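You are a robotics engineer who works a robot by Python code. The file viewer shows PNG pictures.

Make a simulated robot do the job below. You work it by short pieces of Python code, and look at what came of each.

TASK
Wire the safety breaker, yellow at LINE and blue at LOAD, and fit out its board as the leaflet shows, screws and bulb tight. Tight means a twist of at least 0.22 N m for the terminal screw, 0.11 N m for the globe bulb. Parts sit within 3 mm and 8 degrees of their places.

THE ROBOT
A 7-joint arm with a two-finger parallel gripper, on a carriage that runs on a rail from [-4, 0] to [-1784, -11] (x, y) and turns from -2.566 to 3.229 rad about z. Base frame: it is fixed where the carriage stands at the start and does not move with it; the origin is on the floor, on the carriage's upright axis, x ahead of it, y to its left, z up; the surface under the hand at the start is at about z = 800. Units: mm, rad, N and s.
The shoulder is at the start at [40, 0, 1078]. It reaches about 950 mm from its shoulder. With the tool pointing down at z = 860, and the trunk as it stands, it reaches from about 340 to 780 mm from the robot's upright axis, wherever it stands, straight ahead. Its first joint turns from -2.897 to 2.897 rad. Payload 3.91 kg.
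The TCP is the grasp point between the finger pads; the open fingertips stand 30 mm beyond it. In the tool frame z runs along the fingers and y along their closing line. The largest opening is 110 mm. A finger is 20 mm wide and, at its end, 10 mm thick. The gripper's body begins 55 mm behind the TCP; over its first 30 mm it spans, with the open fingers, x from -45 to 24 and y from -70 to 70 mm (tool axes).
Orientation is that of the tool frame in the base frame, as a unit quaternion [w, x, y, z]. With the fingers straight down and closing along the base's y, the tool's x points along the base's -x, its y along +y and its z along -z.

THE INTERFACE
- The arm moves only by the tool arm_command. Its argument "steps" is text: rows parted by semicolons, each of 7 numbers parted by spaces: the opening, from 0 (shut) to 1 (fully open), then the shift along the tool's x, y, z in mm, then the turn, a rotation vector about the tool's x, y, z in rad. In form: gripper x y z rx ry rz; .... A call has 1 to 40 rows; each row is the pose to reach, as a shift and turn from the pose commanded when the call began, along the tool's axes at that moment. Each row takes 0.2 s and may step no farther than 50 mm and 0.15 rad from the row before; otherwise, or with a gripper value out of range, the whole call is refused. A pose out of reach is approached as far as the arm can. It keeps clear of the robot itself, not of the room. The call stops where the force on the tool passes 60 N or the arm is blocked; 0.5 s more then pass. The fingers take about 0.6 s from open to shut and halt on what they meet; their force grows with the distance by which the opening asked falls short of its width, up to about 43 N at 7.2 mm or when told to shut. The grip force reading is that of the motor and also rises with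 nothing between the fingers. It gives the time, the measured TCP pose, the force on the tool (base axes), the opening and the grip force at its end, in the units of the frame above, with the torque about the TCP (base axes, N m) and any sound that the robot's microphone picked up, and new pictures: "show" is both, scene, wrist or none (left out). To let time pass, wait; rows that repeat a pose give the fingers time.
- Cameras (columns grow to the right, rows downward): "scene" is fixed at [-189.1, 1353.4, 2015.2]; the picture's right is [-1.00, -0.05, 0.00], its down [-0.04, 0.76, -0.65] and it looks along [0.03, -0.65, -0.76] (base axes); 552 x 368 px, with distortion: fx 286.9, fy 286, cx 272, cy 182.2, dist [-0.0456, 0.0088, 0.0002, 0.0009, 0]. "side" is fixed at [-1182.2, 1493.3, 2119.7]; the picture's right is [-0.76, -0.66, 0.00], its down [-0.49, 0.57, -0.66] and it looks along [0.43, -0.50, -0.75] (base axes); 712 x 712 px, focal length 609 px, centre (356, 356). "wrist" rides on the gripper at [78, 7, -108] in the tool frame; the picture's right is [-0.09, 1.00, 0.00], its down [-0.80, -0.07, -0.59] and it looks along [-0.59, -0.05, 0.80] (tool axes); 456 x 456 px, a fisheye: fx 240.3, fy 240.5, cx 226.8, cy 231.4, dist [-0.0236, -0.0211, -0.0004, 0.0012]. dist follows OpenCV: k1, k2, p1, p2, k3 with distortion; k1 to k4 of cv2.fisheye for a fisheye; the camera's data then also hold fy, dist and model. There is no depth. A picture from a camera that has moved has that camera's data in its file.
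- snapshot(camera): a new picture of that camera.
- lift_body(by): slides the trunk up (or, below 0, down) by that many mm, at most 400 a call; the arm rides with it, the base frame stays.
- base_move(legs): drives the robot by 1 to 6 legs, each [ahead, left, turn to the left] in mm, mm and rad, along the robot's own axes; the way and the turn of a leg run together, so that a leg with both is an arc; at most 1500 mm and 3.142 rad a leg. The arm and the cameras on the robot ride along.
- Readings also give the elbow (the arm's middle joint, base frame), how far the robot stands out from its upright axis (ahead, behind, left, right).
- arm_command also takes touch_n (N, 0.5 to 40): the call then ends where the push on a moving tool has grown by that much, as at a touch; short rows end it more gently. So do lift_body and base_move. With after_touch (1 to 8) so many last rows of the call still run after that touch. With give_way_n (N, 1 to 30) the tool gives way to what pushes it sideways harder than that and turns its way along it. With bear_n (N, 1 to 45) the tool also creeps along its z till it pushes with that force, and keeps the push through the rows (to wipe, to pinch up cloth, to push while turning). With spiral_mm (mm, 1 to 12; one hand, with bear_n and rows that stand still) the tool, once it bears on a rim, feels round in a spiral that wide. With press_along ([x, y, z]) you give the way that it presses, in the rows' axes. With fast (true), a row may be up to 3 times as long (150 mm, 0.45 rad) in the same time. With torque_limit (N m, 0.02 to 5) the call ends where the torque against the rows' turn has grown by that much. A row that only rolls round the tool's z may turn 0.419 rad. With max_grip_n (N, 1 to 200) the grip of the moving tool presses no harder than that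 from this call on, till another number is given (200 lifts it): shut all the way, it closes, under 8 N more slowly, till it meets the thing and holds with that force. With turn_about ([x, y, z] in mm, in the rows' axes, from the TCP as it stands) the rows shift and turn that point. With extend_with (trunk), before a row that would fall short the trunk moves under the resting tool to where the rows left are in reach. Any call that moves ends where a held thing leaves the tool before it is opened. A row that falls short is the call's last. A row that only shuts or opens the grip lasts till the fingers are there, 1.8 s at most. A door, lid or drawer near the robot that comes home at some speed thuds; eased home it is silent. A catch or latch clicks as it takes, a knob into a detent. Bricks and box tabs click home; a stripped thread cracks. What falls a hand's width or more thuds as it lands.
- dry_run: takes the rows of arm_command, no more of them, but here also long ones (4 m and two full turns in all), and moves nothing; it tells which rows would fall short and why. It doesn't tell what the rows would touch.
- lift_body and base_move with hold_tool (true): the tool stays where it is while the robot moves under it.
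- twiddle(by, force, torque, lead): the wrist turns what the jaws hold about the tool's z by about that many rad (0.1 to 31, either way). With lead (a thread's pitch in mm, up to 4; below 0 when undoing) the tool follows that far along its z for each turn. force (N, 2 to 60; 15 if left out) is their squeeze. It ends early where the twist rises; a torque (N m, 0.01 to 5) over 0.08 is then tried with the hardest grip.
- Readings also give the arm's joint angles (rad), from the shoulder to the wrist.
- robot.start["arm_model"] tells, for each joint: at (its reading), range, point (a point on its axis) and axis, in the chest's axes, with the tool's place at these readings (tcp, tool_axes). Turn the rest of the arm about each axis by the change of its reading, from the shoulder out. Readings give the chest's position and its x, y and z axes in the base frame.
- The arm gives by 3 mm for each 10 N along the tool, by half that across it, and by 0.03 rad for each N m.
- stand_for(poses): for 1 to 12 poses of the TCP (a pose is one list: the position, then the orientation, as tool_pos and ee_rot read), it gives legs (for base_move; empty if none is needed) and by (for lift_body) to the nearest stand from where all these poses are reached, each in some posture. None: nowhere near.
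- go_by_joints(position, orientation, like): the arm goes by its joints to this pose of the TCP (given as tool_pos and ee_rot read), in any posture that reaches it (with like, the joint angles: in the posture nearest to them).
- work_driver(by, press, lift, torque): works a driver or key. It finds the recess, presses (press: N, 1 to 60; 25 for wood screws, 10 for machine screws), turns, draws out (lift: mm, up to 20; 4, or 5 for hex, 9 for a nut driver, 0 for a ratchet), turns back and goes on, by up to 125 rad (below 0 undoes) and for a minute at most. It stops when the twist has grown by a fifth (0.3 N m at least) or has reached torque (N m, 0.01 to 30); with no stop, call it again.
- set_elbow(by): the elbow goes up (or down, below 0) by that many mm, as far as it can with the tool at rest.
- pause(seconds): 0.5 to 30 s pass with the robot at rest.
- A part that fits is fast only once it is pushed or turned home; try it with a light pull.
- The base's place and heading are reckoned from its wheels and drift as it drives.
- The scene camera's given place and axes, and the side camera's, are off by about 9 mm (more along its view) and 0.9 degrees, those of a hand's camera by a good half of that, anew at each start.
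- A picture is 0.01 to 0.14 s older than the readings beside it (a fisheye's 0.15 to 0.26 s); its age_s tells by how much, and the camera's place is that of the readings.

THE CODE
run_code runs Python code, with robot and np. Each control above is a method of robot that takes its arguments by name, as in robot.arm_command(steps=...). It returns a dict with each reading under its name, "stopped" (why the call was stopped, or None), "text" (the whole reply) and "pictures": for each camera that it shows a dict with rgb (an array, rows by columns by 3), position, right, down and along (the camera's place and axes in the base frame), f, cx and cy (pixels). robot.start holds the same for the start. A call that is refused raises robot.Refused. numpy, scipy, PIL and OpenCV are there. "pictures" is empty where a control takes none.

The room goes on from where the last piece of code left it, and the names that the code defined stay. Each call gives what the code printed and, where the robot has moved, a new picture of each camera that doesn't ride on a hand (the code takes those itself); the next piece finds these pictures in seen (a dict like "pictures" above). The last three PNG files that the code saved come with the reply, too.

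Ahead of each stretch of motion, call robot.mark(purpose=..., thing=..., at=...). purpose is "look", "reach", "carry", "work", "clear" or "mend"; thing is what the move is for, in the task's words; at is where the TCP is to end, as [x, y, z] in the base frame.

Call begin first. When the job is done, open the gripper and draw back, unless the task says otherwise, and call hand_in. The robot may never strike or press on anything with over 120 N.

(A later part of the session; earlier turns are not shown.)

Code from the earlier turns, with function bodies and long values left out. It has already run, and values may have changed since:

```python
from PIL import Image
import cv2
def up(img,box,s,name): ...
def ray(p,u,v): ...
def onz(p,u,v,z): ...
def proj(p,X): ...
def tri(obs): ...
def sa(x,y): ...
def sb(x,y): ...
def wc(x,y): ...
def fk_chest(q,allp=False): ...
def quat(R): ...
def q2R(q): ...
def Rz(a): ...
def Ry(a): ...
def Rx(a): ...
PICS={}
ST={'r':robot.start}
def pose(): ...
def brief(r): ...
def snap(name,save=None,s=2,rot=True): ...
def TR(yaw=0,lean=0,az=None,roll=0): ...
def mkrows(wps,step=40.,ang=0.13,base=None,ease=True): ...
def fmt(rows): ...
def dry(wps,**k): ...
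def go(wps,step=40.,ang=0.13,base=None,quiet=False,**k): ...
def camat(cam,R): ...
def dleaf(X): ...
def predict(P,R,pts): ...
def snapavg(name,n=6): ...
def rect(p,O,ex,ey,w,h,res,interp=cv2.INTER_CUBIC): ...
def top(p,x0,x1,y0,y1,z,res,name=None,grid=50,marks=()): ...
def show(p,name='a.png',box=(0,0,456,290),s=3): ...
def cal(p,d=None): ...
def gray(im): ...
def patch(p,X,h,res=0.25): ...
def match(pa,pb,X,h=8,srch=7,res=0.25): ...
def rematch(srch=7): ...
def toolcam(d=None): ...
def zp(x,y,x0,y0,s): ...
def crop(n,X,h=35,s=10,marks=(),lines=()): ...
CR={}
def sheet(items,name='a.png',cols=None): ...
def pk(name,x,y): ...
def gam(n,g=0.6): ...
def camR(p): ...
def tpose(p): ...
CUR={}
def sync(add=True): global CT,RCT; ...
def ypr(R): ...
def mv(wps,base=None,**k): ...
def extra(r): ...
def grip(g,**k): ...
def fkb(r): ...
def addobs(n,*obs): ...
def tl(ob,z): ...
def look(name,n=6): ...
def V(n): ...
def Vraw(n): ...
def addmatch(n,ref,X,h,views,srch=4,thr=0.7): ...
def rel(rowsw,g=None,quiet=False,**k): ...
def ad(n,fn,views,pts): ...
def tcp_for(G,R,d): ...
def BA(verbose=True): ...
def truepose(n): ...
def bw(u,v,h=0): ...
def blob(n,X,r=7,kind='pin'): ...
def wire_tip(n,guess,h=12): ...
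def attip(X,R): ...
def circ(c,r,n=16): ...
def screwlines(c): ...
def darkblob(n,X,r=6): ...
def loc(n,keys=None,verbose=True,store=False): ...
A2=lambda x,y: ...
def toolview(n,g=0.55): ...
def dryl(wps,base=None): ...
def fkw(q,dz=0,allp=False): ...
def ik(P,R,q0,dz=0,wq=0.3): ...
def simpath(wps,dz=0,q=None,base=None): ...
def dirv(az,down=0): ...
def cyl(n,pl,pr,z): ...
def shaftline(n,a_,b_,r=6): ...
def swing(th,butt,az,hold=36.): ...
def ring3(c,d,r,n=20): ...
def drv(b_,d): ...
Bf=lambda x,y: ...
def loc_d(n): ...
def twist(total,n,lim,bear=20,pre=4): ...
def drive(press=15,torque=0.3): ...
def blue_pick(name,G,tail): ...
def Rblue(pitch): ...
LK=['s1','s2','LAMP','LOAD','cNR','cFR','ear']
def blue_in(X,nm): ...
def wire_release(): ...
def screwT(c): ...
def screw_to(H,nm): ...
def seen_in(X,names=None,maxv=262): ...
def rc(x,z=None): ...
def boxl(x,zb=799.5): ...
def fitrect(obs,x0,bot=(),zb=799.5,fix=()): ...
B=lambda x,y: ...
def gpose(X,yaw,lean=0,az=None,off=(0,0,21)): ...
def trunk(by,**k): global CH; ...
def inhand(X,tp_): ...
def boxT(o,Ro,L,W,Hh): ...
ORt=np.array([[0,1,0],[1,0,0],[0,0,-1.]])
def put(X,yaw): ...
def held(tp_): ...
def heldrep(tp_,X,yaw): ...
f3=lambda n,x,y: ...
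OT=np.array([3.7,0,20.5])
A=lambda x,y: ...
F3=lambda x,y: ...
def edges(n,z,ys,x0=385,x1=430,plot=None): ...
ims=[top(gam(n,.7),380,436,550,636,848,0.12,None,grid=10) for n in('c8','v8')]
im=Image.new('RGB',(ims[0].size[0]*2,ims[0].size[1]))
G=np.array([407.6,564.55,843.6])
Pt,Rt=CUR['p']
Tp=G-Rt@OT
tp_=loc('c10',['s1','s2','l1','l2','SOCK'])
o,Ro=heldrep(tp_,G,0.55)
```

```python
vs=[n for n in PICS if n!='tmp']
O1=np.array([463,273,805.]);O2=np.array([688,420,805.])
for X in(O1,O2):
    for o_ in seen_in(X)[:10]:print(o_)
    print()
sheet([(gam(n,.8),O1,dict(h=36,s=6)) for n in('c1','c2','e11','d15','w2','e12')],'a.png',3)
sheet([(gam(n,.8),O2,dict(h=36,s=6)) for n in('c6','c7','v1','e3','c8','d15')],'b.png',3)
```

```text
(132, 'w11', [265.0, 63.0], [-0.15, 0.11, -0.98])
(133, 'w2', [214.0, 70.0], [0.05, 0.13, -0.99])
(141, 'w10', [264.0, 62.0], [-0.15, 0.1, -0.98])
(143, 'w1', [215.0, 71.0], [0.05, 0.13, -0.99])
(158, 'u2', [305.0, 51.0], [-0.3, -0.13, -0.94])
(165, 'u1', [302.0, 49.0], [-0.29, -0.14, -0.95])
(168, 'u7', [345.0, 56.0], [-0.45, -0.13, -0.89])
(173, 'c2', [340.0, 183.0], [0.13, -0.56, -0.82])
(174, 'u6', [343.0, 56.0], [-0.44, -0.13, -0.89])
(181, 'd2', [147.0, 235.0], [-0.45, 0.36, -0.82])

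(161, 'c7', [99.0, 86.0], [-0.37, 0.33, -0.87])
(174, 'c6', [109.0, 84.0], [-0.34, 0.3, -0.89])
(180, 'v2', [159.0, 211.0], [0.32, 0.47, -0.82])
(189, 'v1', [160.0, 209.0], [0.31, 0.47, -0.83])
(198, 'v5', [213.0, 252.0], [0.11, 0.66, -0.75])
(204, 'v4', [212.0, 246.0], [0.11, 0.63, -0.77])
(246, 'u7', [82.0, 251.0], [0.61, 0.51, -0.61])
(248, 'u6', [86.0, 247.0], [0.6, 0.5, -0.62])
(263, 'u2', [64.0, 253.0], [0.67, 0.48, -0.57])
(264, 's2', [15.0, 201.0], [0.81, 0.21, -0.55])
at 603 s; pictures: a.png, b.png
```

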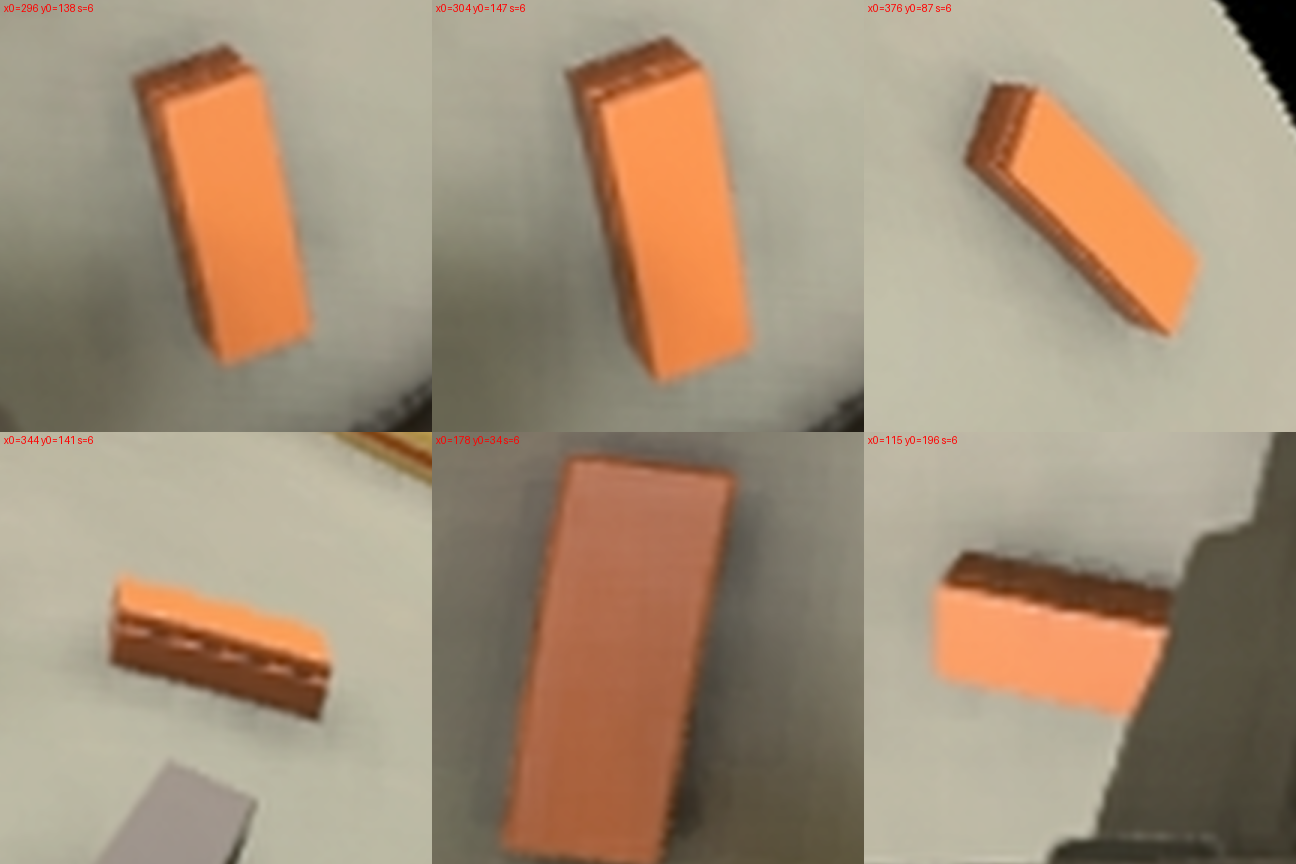

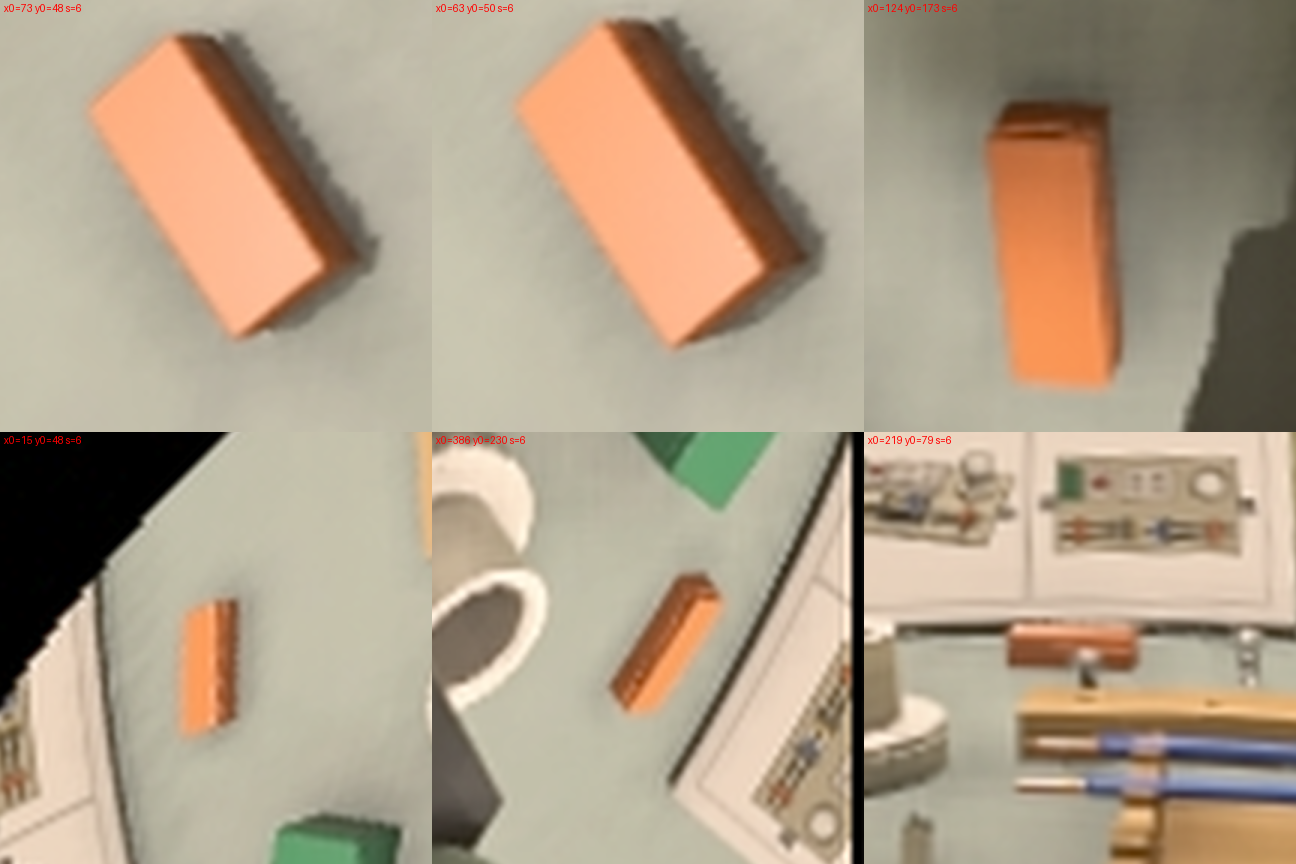

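```python
A=lambda x,y:pk('a.png',x,y);B=lambda x,y:pk('b.png',x,y)
o_=[A(*q) for q in[(163,103),(263,71),(314,333),(226,369),(600,103),(708,68),(755,349),(661,384),(1042,87),(1202,261),(1171,340),(1007,165),(121,575),(323,630),(331,661),(116,605),(567,456),(737,473),(500,851),(936,587),(933,675)]]
bt=[A(*q) for q in[(132,77),(227,43),(565,71),(668,36),(995,82),(965,159),(110,663),(320,722),(964,551)]]
for q in o_[:4]:print(onz(*q,810))
XO1=fitrect(o_,[463,273,810,80,40,13]);fitrect(o_,XO1,bot=bt)
o_=[B(*q) for q in[(176,34),(88,110),(237,341),(326,267),(606,19),(515,103),(673,350),(768,268),(987,140),(1012,381),(1108,386),(1093,140),(185,609),(181,737),(215,728),(216,602),(724,601),(652,714),(627,711),(700,596)]]
for q in o_[:4]:print(onz(*q,810))
XO2=fitrect(o_,[688,420,810,90,40,13]);fitrect(o_,XO2,bot=[B(*q) for q in[(361,259),(806,257),(1004,102),(1109,103),(1009,666),(1138,669)]])
sheet([(gam(n,.7),[406.7,688,826],dict(h=36,s=6)) for n in('c3','c8','c5')]+[(gam(n,.7),[408.5,498,826],dict(h=36,s=6)) for n in('v8','e11','e1')],'c.png',3)
```

```text
[463.23 292.99 810.  ]
[476.28 289.54 810.  ]
[466.88 253.3  810.  ]
[453.84 255.95 810.  ]
[465.28 272.66 810.71  76.11  37.68  13.48] rms px 0.6965144434306944 max 2.1102877832003912
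[465.25 272.55 810.64  76.12  37.61  13.36] rms px 0.7133633260010429 max 2.2903444623968596
[701.19 440.61 810.  ]
[687.82 442.92 810.  ]
[681.99 405.69 810.  ]
[695.23 403.98 810.  ]
[691.97 423.16 810.85  80.72  37.4   13.44] rms px 0.3599581206091736 max 0.8876637882777345
[691.96 423.27 810.78  80.73  37.22  13.35] rms px 0.4617779177354205 max 1.4608843163119616
at 603 s; pictures: c.png
```

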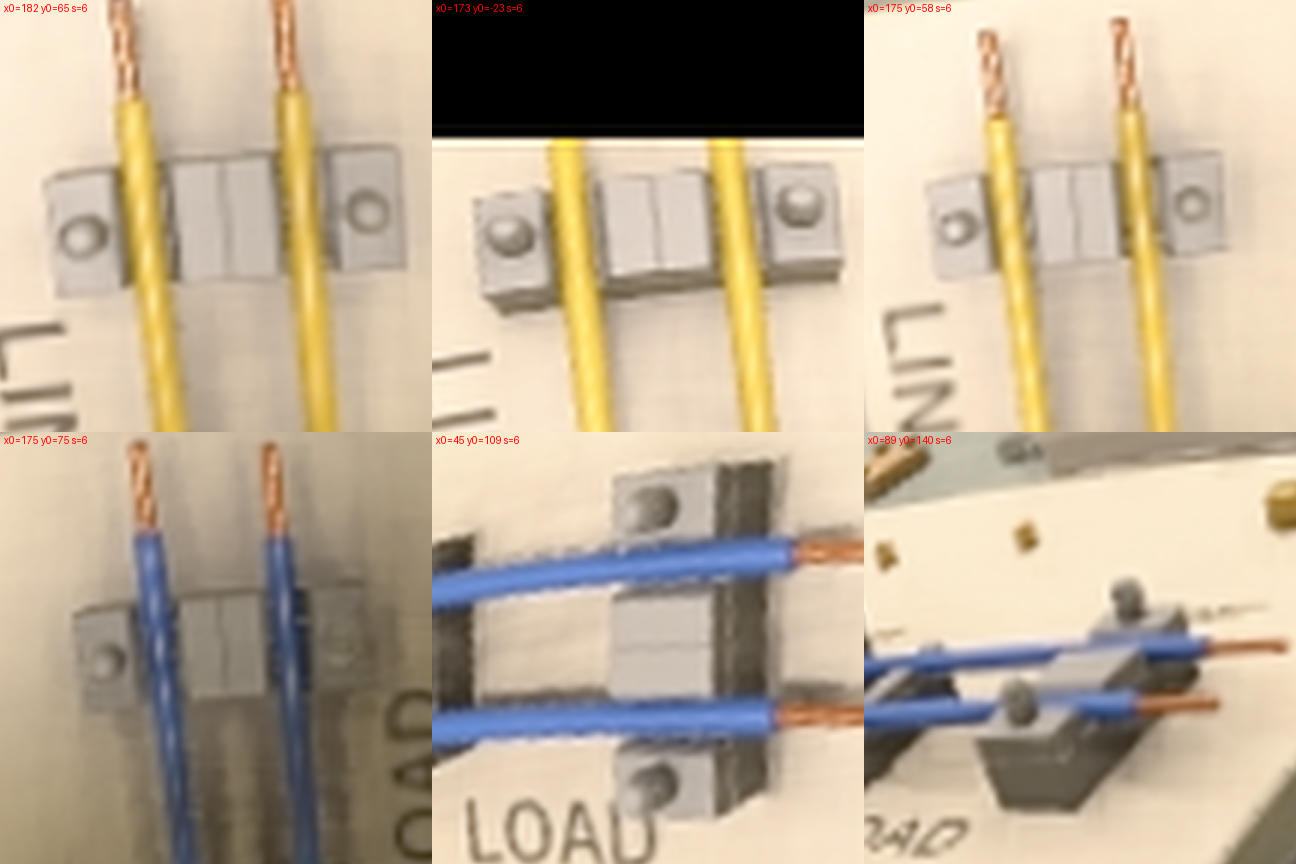

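```python
C_=lambda x,y:pk('c.png',x,y)
loc('c5',['s2','l1','l2','cFL'],verbose=False);CUR['p']=truepose('c10')
CR['c.png']=CR['c.png']
BL_=fitrect([C_(*q) for q in[(44,178),(397,146),(407,265),(58,297),(472,199),(833,163),(842,258),(484,293),(925,181),(1222,151),(1229,248),(938,280)]],[406.7,688,824,0.5,38,13.5])
BD_=fitrect([C_(*q) for q in[(73,612),(85,712),(358,578),(612,472),(716,463),(716,819),(614,818),(975,735),(1057,733)]],[408.5,498,824,0.5,38,13.5])
print(tri([C_(84,237),C_(511,232),C_(958,229)]),tri([C_(368,212),C_(801,203),C_(1193,205)]))
SH=np.array([26.7,29.3,1035.6])
def wd(P,R,shz=None):
    w=P-205*R[:,2];s=SH.copy()
    if shz:s[2]=shz
    return np.linalg.norm(w-s),w[2]
def leanpose(X,yawp,lean,side,off):
    """yawp: direction of the closing axis; lean toward yawp+90*side; off: (along lean direction, up) of the fingertip centre from X"""
    az=yawp+90*side;R=TR(180+az,lean,az);tip=np.array(X[:3],float)+off[0]*dirv(az)+[0,0,off[1]];return tip-30*R[:,2],R
for nm,X,yp,sd_ in(('O2 ends',XO2,80.7,-1),('O2 sides',XO2,-9.3,1),('LINE ends',[406.7,688.2,835],0.55,1),('LINE sides',[406.7,688.2,835],90.55,-1),('LOAD ends',[408.5,498,835],0.55,1)):
    print(nm,[(l,np.round(wd(*leanpose(X,yp,l,sd_,(0,-7)))[0])) for l in(0,8,12,16,20,25,30)])
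```

```text
[406.98 688.44 824.12   0.45  37.91  13.79] rms px 0.6474361726685205 max 1.4823497868645177
[408.5  497.7  824.41   0.95  37.92  14.32] rms px 0.37324434470270035 max 0.7992047024263229
(array([391.92, 688.27, 827.83]), [[-0.6, -0.6], [-0.8, 0.0], [1.2, 0.5]]) (array([421.79, 688.46, 827.57]), [[-0.7, -0.5], [-0.7, -0.2], [1.1, 0.6]])
O2 ends [(0, np.float64(773.0)), (8, np.float64(748.0)), (12, np.float64(736.0)), (16, np.float64(725.0)), (20, np.float64(713.0)), (25, np.float64(700.0)), (30, np.float64(688.0))]
O2 sides [(0, np.float64(773.0)), (8, np.float64(753.0)), (12, np.float64(743.0)), (16, np.float64(733.0)), (20, np.float64(724.0)), (25, np.float64(714.0)), (30, np.float64(704.0))]
LINE ends [(0, np.float64(761.0)), (8, np.float64(733.0)), (12, np.float64(719.0)), (16, np.float64(706.0)), (20, np.float64(693.0)), (25, np.float64(677.0)), (30, np.float64(662.0))]
LINE sides [(0, np.float64(761.0)), (8, np.float64(745.0)), (12, np.float64(737.0)), (16, np.float64(730.0)), (20, np.float64(723.0)), (25, np.float64(715.0)), (30, np.float64(708.0))]
LOAD ends [(0, np.float64(605.0)), (8, np.float64(580.0)), (12, np.float64(568.0)), (16, np.float64(557.0)), (20, np.float64(545.0)), (25, np.float64(532.0)), (30, np.float64(520.0))]
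at 603 s; pictures: none, as the robot has not moved
```

```python
P,R=CUR['p']
robot.mark(purpose='clear',thing='terminal cover',at=(P+[0,0,35]).tolist())
grip(0.42)
P,R=CUR['p']
mv([(P+[0,-2,16],R,0.44,16),(P+[2,-12,40],R,0.44)])
p=snapavg('c11',3)
XO1[4:]=[38,14];XO2[4:]=[38,14]
To,Ro_=gpose(XO1,XO1[3]+90,off=(0,0,23))
wps=[([440,410,905],TR(220),0.43),(To+[-3,14,52],Ro_,0.42),(To+[0,0,30],Ro_,0.42),(To+[0,0,13],Ro_,0.42,17)]
rows,_=mkrows(wps,base=CUR['p']);print(robot.dry_run(steps=fmt(rows))['text'])
robot.mark(purpose='reach',thing='orange clamp',at=To.tolist())
mv(wps)
p=look('k1');Pt,Rt=loc('k1',['h1','h2','h3']);print(Pt-To,ST['r']['joint angles'])
sheet([(gam('k1',.7),XO1[:3],dict(h=60,s=6,lines=boxl(XO1))),(gam('c11',.6),[407.7,585,845],dict(h=60,s=6))],'a.png');show(V('k1'),'b.png')
```

```text
t 604.2 P [407.93 560.57 863.65] ypr [-89.47   0.06 -17.97] F [-0.5, 0.4, -0.8] T [-0.01, -0.01, 0.0] w 45.5 gf 0.0
  > mean force: [0.18, 0.1, -0.14]
t 605.4 P [408.34 549.   902.38] err [-1.59  0.43 -1.27] rot err [ 2.14 -0.85  0.26] ypr [-89.46   0.15  43.6 ] F [0.2, 0.2, -0.6] T [0.04, 0.0, 0.01] w 48.9 gf 0.0
every row is in reach
t 609.3 P [467.29 272.25 845.99] err [ 2.   -0.41 -0.71] rot err [-3.46 -2.04 -0.1 ] ypr [166.1    0.23 -59.51] F [-0.7, 0.5, 0.4] T [-0.01, -0.01, 0.0] w 47.0 gf 0.1
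k1 loc {'h3': [0.1, 0.1]} true [466.3  272.41 845.66] minus reading [-0.88  0.04 -0.52] [166.16   0.24 -60.92]
[ 1.01 -0.25 11.95] [-0.401, 0.953, -1.028, 1.866, -2.128, -0.962, -0.026]
at 610 s; pictures: scene, side, a.png, b.png
```

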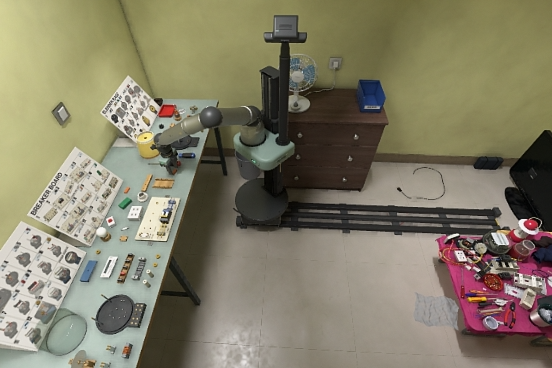

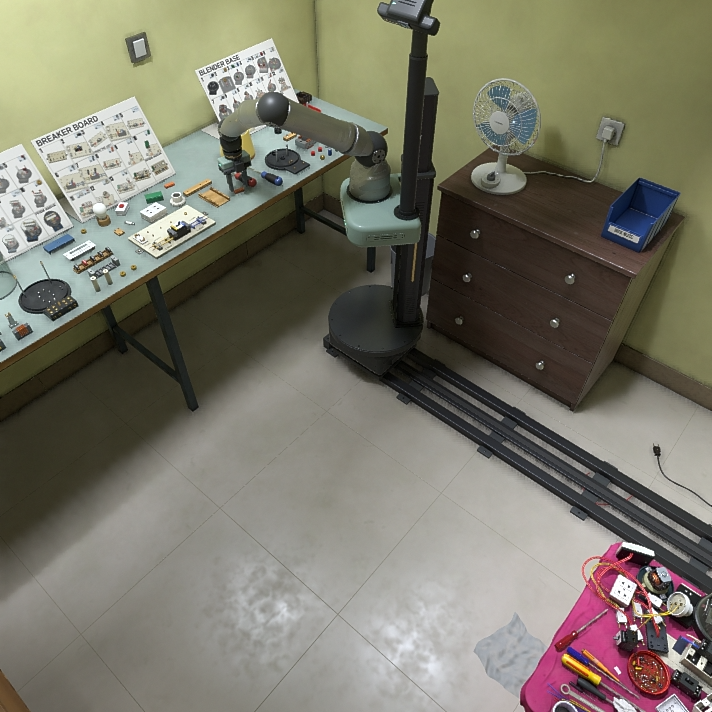

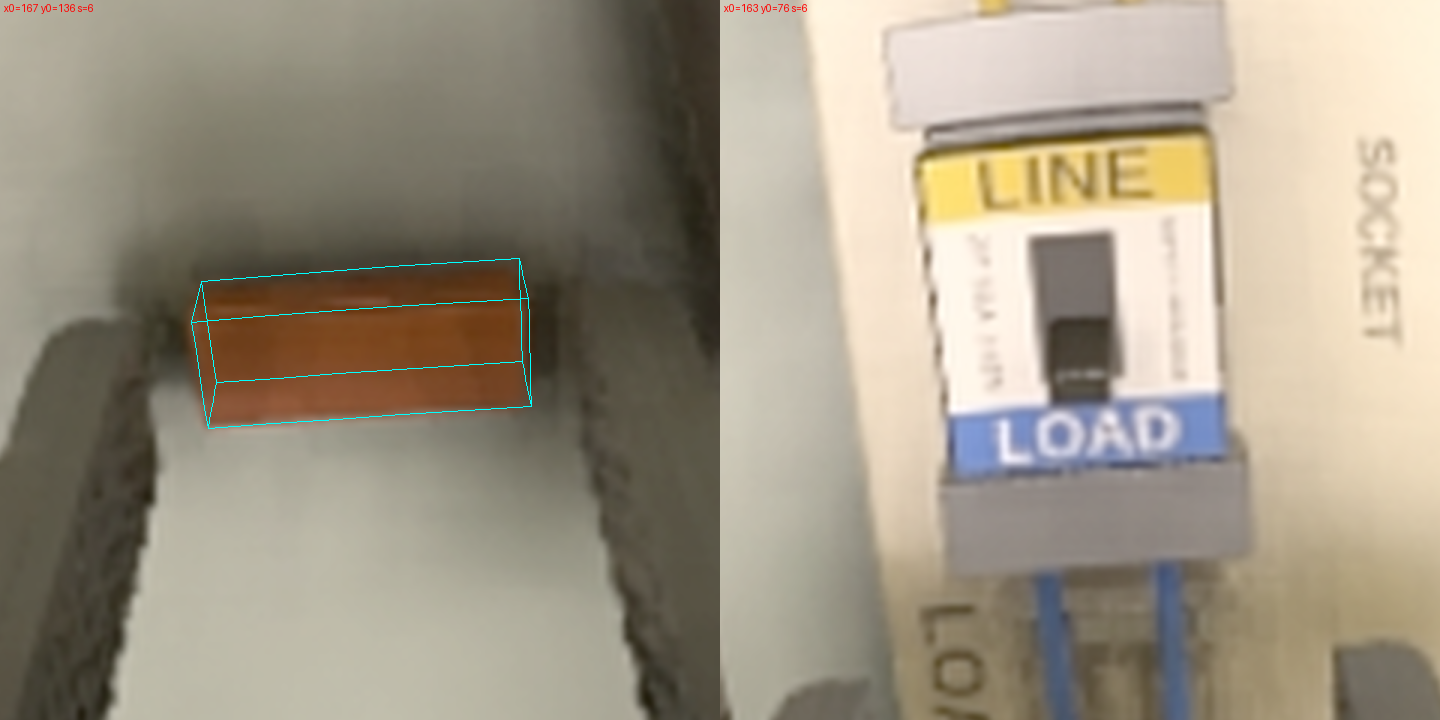

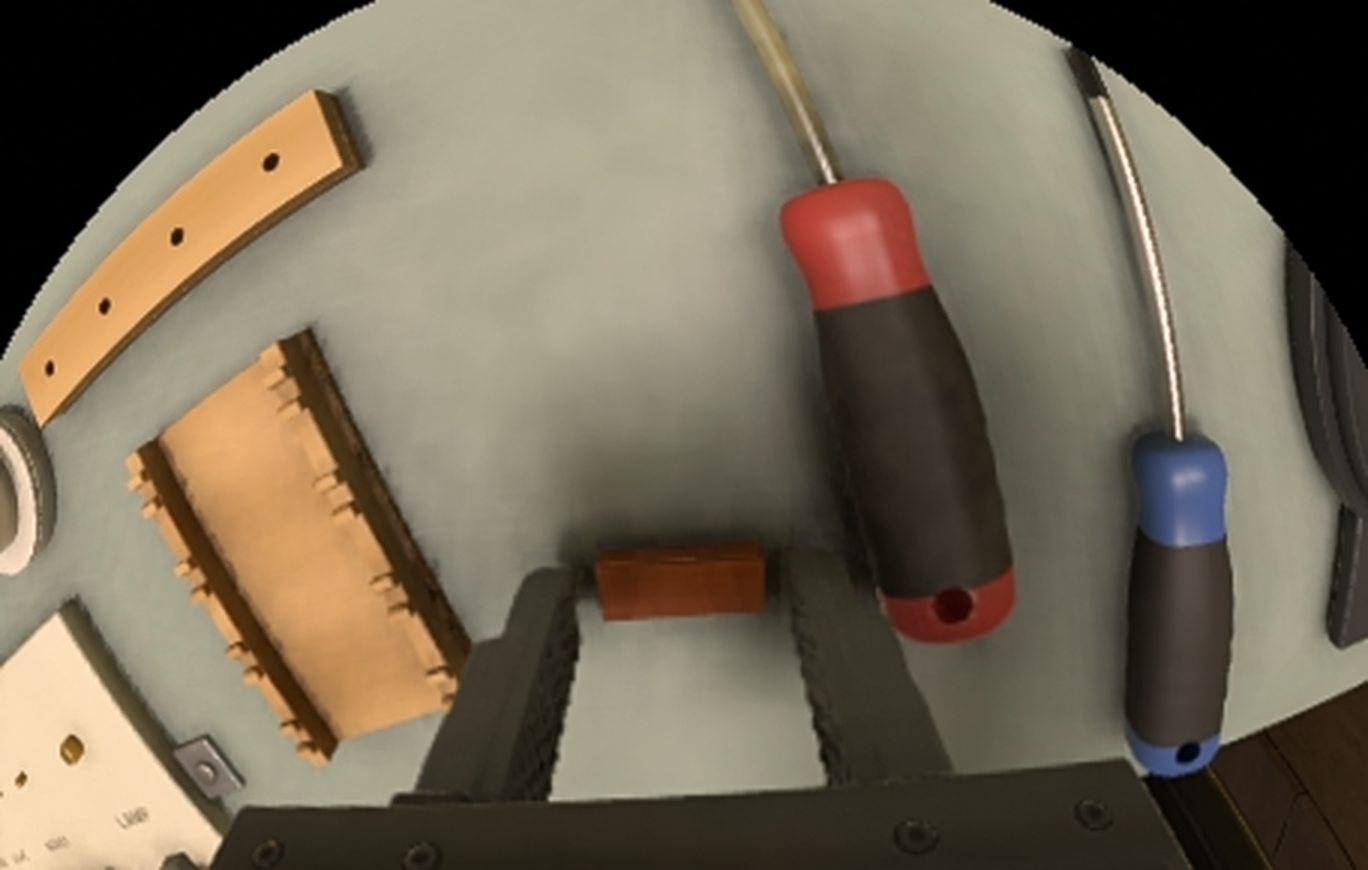

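```python
mv([(To+[0,0,5],Ro_),(To,Ro_,None,5)])
grip(0.27)
p=look('k2');Pt,Rt=loc('k2',['h1','h2','h3'])
OT,ORt_=inhand(XO1,(Pt,Rt));print(OT,ORt_)
OT[1]=0
sheet([(toolview('k2',.6),OT,dict(h=45,s=8)),(toolview('k2',.6),OT,dict(h=45,s=8,lines=boxT(OT,ORt,38,14,11.2)))],'a.png')
```

```text
t 610.4 P [464.85 272.   834.25] err [-0.43 -0.67  0.54] rot err [-3.58  1.44  1.76] ypr [ 166.21    0.22 -111.88] F [0.2, -0.2, -0.2] T [0.01, 0.0, 0.05] w 47.0 gf 0.2
t 611.0 P [464.82 272.36 834.64] ypr [166.24   0.28  87.2 ] F [-0.1, -0.9, -0.2] T [-0.02, -0.01, -0.01] w 37.4 gf 32.7
  > mean force: [-0.05, 0.04, -0.1]
k2 loc {} true [464.91 272.25 834.64] minus reading [ 0. -0.  0.] [166.24   0.28  87.63]
[ 0.29 -0.37 23.94] [[ 0. -1. -0.]
 [-1. -0. -0.]
 [ 0.  0. -1.]]
at 612 s; pictures: scene, side, a.png
```

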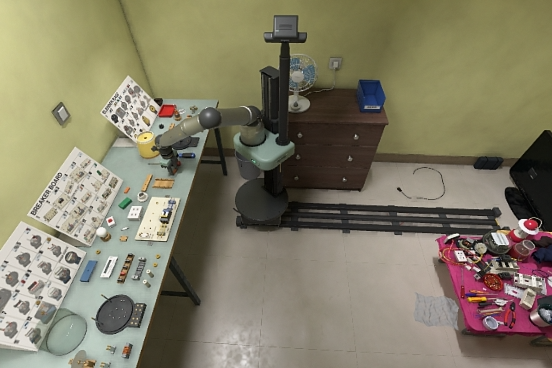

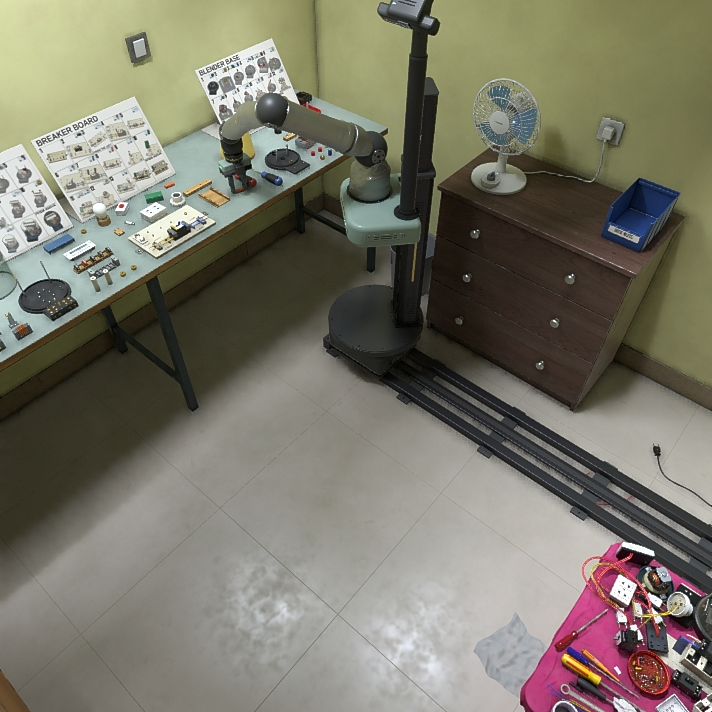

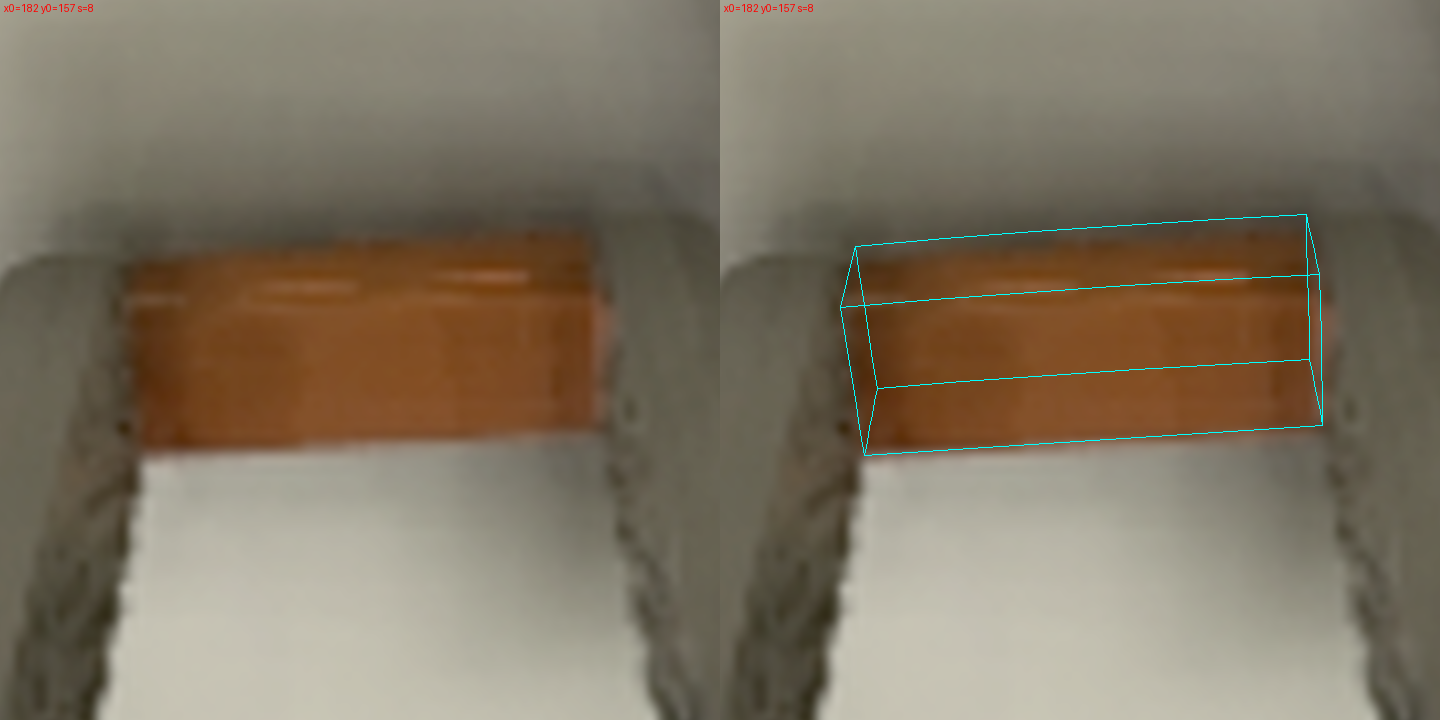

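```python
OT=np.array([-0.35,0,23.9]);ORt=np.array([[0,-1,0],[-1,0,0],[0,0,-1.]])
G=np.array([408.5,497.8,835.4]);Tp,Rp=put(G,0.55);print(Tp,ypr(Rp))
P,R=CUR['p']
wps=[(P+[0,2,42],R,None,30),([436,385,890],TR(126)),(Tp+[2,-14,26],Rp),(Tp+[0,0,17],Rp),(Tp+[0,0,7.5],Rp,None,10)]
rows,_=mkrows(wps,base=CUR['p']);print(robot.dry_run(steps=fmt(rows))['text'])
robot.mark(purpose='carry',thing='orange clamp',at=Tp.tolist())
mv(wps)
p=look('k3');tp_=loc('k3',LK);o,Ro=heldrep(tp_,G,0.55);print(ST['r']['joint angles'])
sheet([(gam('k3',.5),G,dict(h=45,s=8)),(gam('k3',.5),G,dict(h=45,s=8,lines=boxT(o,Ro,38,13.4,11.2)+boxl([408.5,497.8,824.2,0.55,38,14],811.5)))],'a.png');show(V('k3'),'b.png')
```

```text
[408.5  497.45 859.3 ] [90.55  0.    0.  ]
every row is in reach
t 614.9 P [410.82 496.96 866.49] err [ 2.32 -0.49 -0.31] rot err [ 0.84  0.48 -7.1 ] ypr [ 90.14   0.06 119.34] F [0.0, 0.1, 0.5] T [-0.01, 0.0, 0.0] w 37.4 gf 42.7
k3 loc {'cNR': [0.1, 0.4], 'cFR': [-0.0, -0.2]} true [409.74 497.82 867.22] minus reading [-0.83  0.98  0.45] [ 90.17   0.06 124.73]
held - goal [1.22 0.39 7.92] rot deg [ 0.05  0.03 -0.38]
[-0.693, 1.21, -1.21, 1.443, -1.993, -1.285, 1.782]
at 615 s; pictures: scene, side, a.png, b.png
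```

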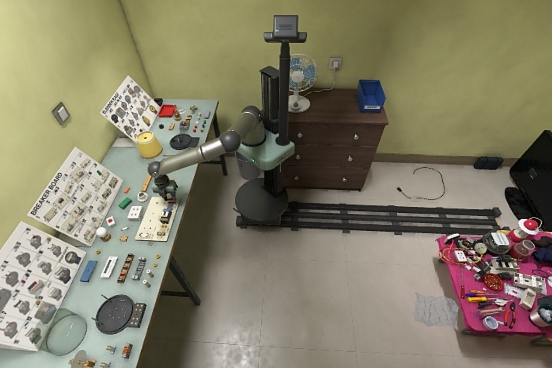

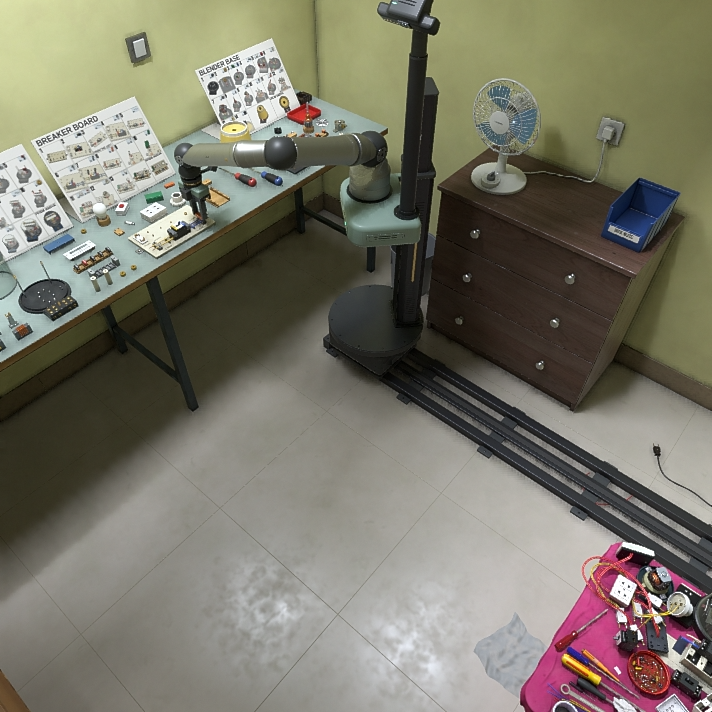

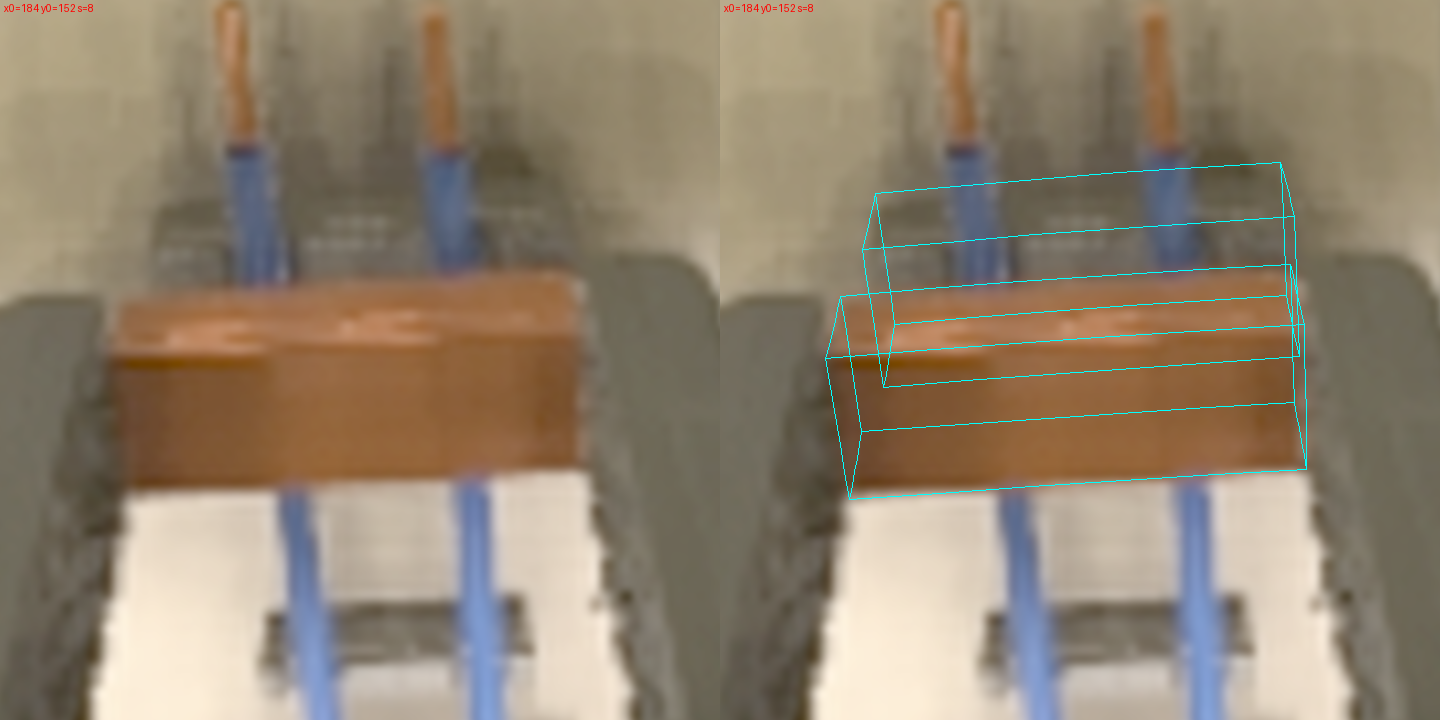

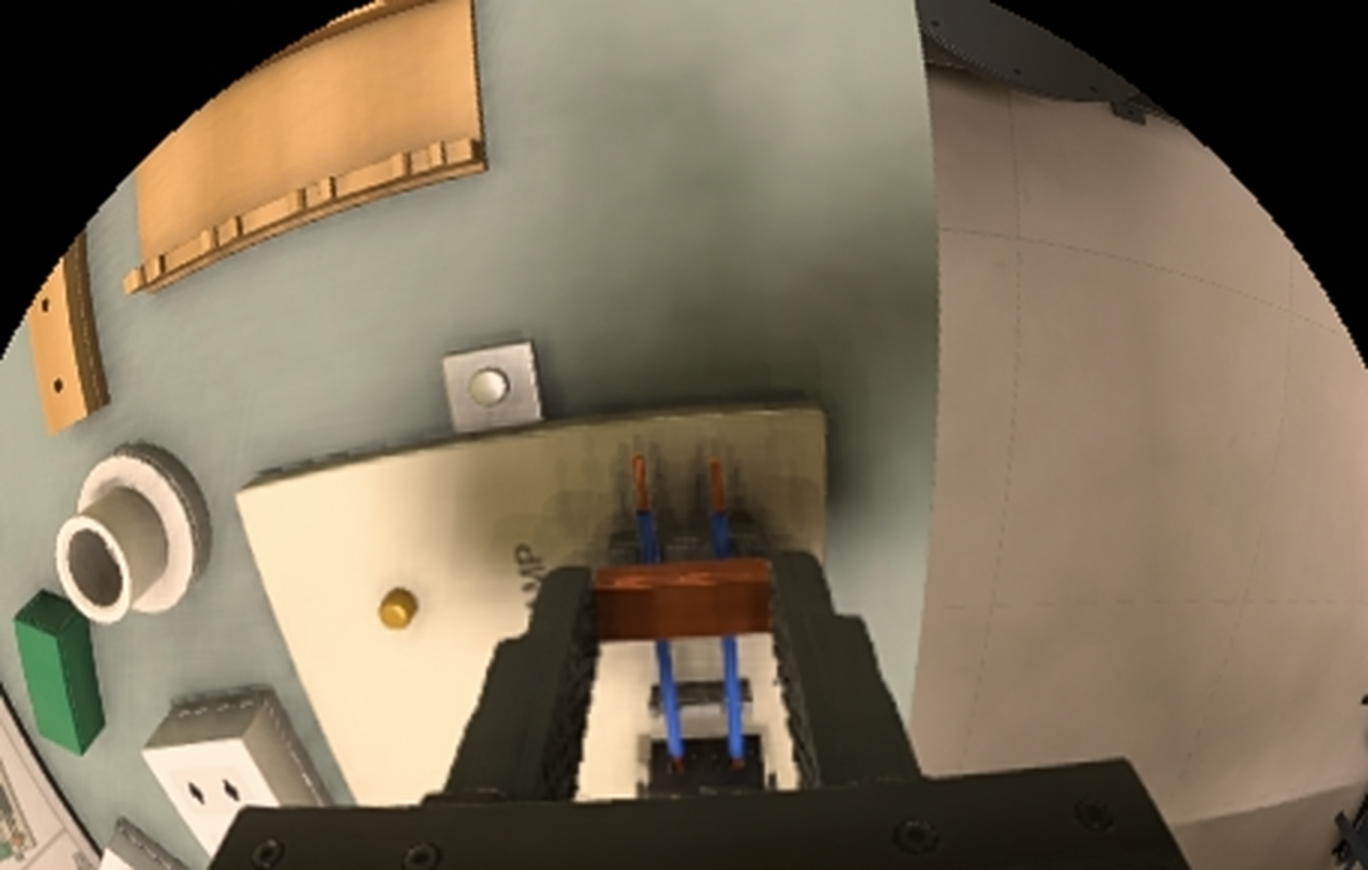

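```python
G=np.array([408.5,498.0,835.4])
Pt,Rt=CUR['p'];Rp=Rz(np.radians(0.7))@Rt;Tp=G-Rp@OT
r=mv([(Tp+[0,0,6.5],Rp),(Tp+[0,0,5.2],Rp),(Tp+[0,0,-3],Rp,None,1.4)],touch_n=4)
p=look('k4');tp_=loc('k4',LK);o,Ro=heldrep(tp_,G,0.55);print(ST['r']['text'].split('\n')[3:6])
sheet([(gam('k4',.5),G,dict(h=45,s=8)),(gam('k4',.5),G,dict(h=45,s=8,lines=boxT(o,Ro,38,13.4,11.2)+boxl([408.5,498,824.2,0.55,38,13.4],811.5)))],'a.png')
```

```text
t 617.5 P [408.36 497.28 859.35] err [-0.16 -0.35  3.05] rot err [-0.42  0.75 -1.57] ypr [ 90.78   0.08 163.63] F [-0.2, 0.1, 0.3] T [0.02, -0.04, -0.03] w 37.4 gf 42.9
  STOP: stopped in row 8: the force on the tool changed by as much as was asked; the commanded pose now lies on the row's line, as far along as the tool got
  > heard: snap
  > stopped in row 8: the force on the tool changed by as much as was asked; the commanded pose now lies on the row's line, as far along as the tool got
k4 loc {'cNR': [0.0, 0.4], 'cFR': [-0.1, -0.3]} true [408.42 497.72 859.54] minus reading [0.06 0.45 0.2 ] [ 90.75   0.09 161.11]
held - goal [-0.13  0.09  0.24] rot deg [0.03 0.09 0.2 ]
['wrist_force: [-0.3, 0.2, -0.1]', 'mean force: [-0.22, 0.12, 0.31]', 'torque: [0.0, -0.08, -0.01]']
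at 618 s; pictures: scene, side, a.png
```

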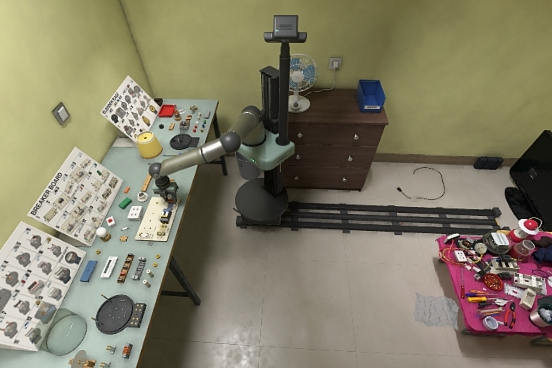

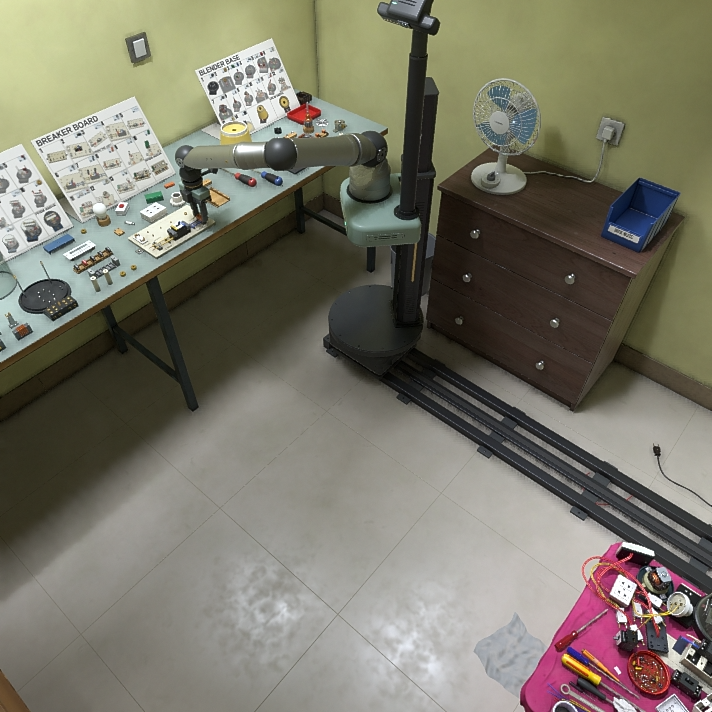

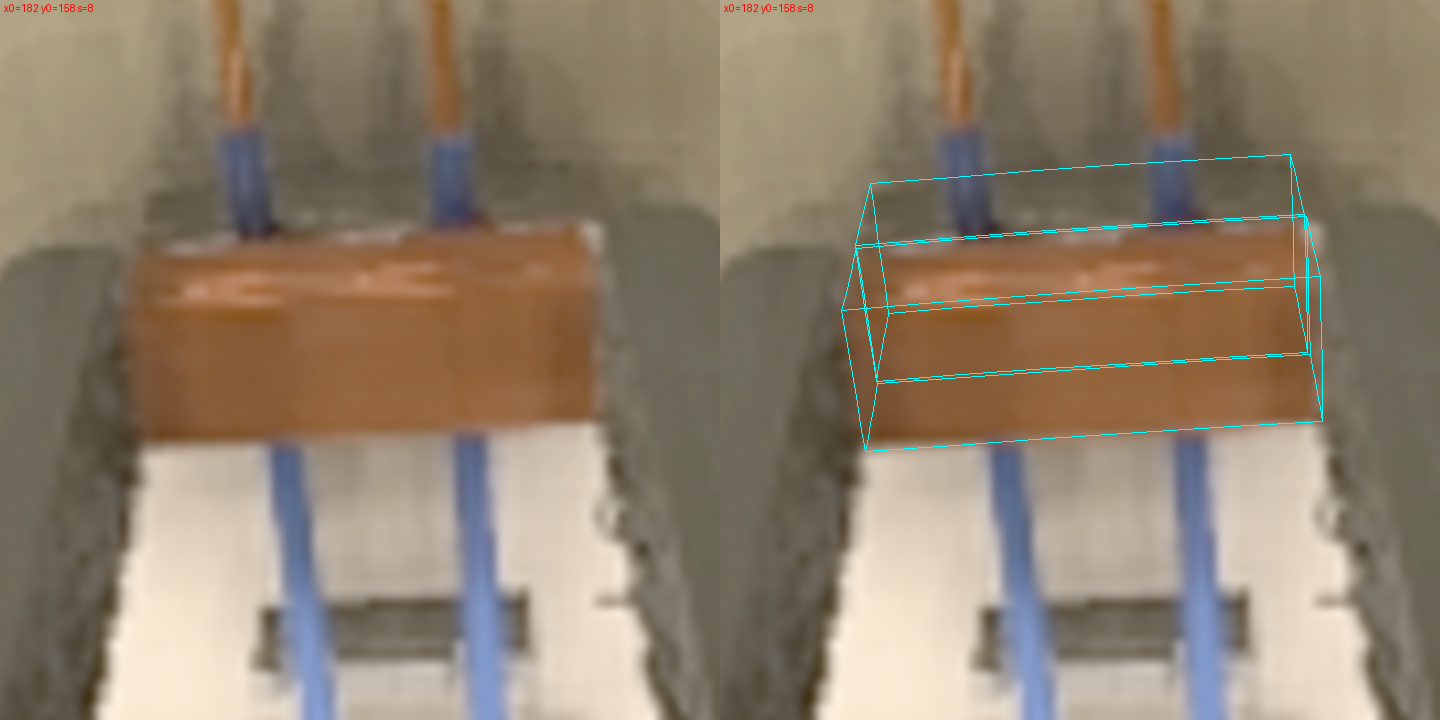

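```python
P,R=CUR['p']
robot.mark(purpose='clear',thing='orange clamp',at=(P+[0,0,35]).tolist())
grip(0.41)
P,R=CUR['p']
mv([(P+[0,0,14],R,0.43,14),(P+[8,-2,34],R,0.43)])
p=snapavg('k5',3)
To,Ro_=leanpose(XO2,80.7,16,-1,(1.2,-5.2));print(To,ypr(Ro_))
wps=[([550,455,905],TR(135,8,0),0.43),(To+[-14,4,48],Ro_,0.43),(To+[0,0,28],Ro_,0.43),(To+[0,0,13],Ro_,0.43,15)]
rows,_=mkrows(wps,base=CUR['p']);print(robot.dry_run(steps=fmt(rows))['text'])
robot.mark(purpose='reach',thing='orange clamp',at=To.tolist())
mv(wps)
p=look('k6');Pt,Rt=loc('k6',['h1','h2','h3']);print(Pt-To,ST['r']['joint angles'])
sheet([(gam('k6',.7),XO2[:3],dict(h=60,s=6,lines=boxl(XO2))),(gam('k5',.6),G,dict(h=60,s=6))],'a.png');show(V('k6'),'b.png')
```

```text
t 618.5 P [408.4  497.29 859.45] ypr [ 90.78   0.06 151.89] F [-0.2, -0.2, 0.6] T [-0.01, -0.04, 0.05] w 45.1 gf 0.0
  > mean force: [-0.16, -0.38, 0.3]
t 619.5 P [416.75 494.86 894.22] err [ 0.35 -0.43  0.77] rot err [-0.38 -0.94  1.89] ypr [ 90.89   0.01 105.27] F [0.2, 0.9, -0.6] T [-0.01, -0.01, 0.03] w 47.1 gf 0.1
[684.99 424.3  834.49] [170.7  16.   -9.3]
every row is in reach
t 622.8 P [685.75 426.5  846.32] err [ 0.76  2.2  -1.17] rot err [-4.04  3.24  4.3 ] ypr [170.98  15.86  -9.96] F [-0.6, -0.4, -0.9] T [-0.03, 0.01, -0.01] w 47.1 gf 0.0
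k6 loc {} true [685.56 426.75 846.42] minus reading [ 0. -0. -0.] [170.97  15.86  -9.89]
[ 0.57  2.45 11.93] [-0.026, 1.412, -1.089, 0.639, -2.19, -1.178, 0.497]
at 623 s; pictures: scene, side, a.png, b.png
```

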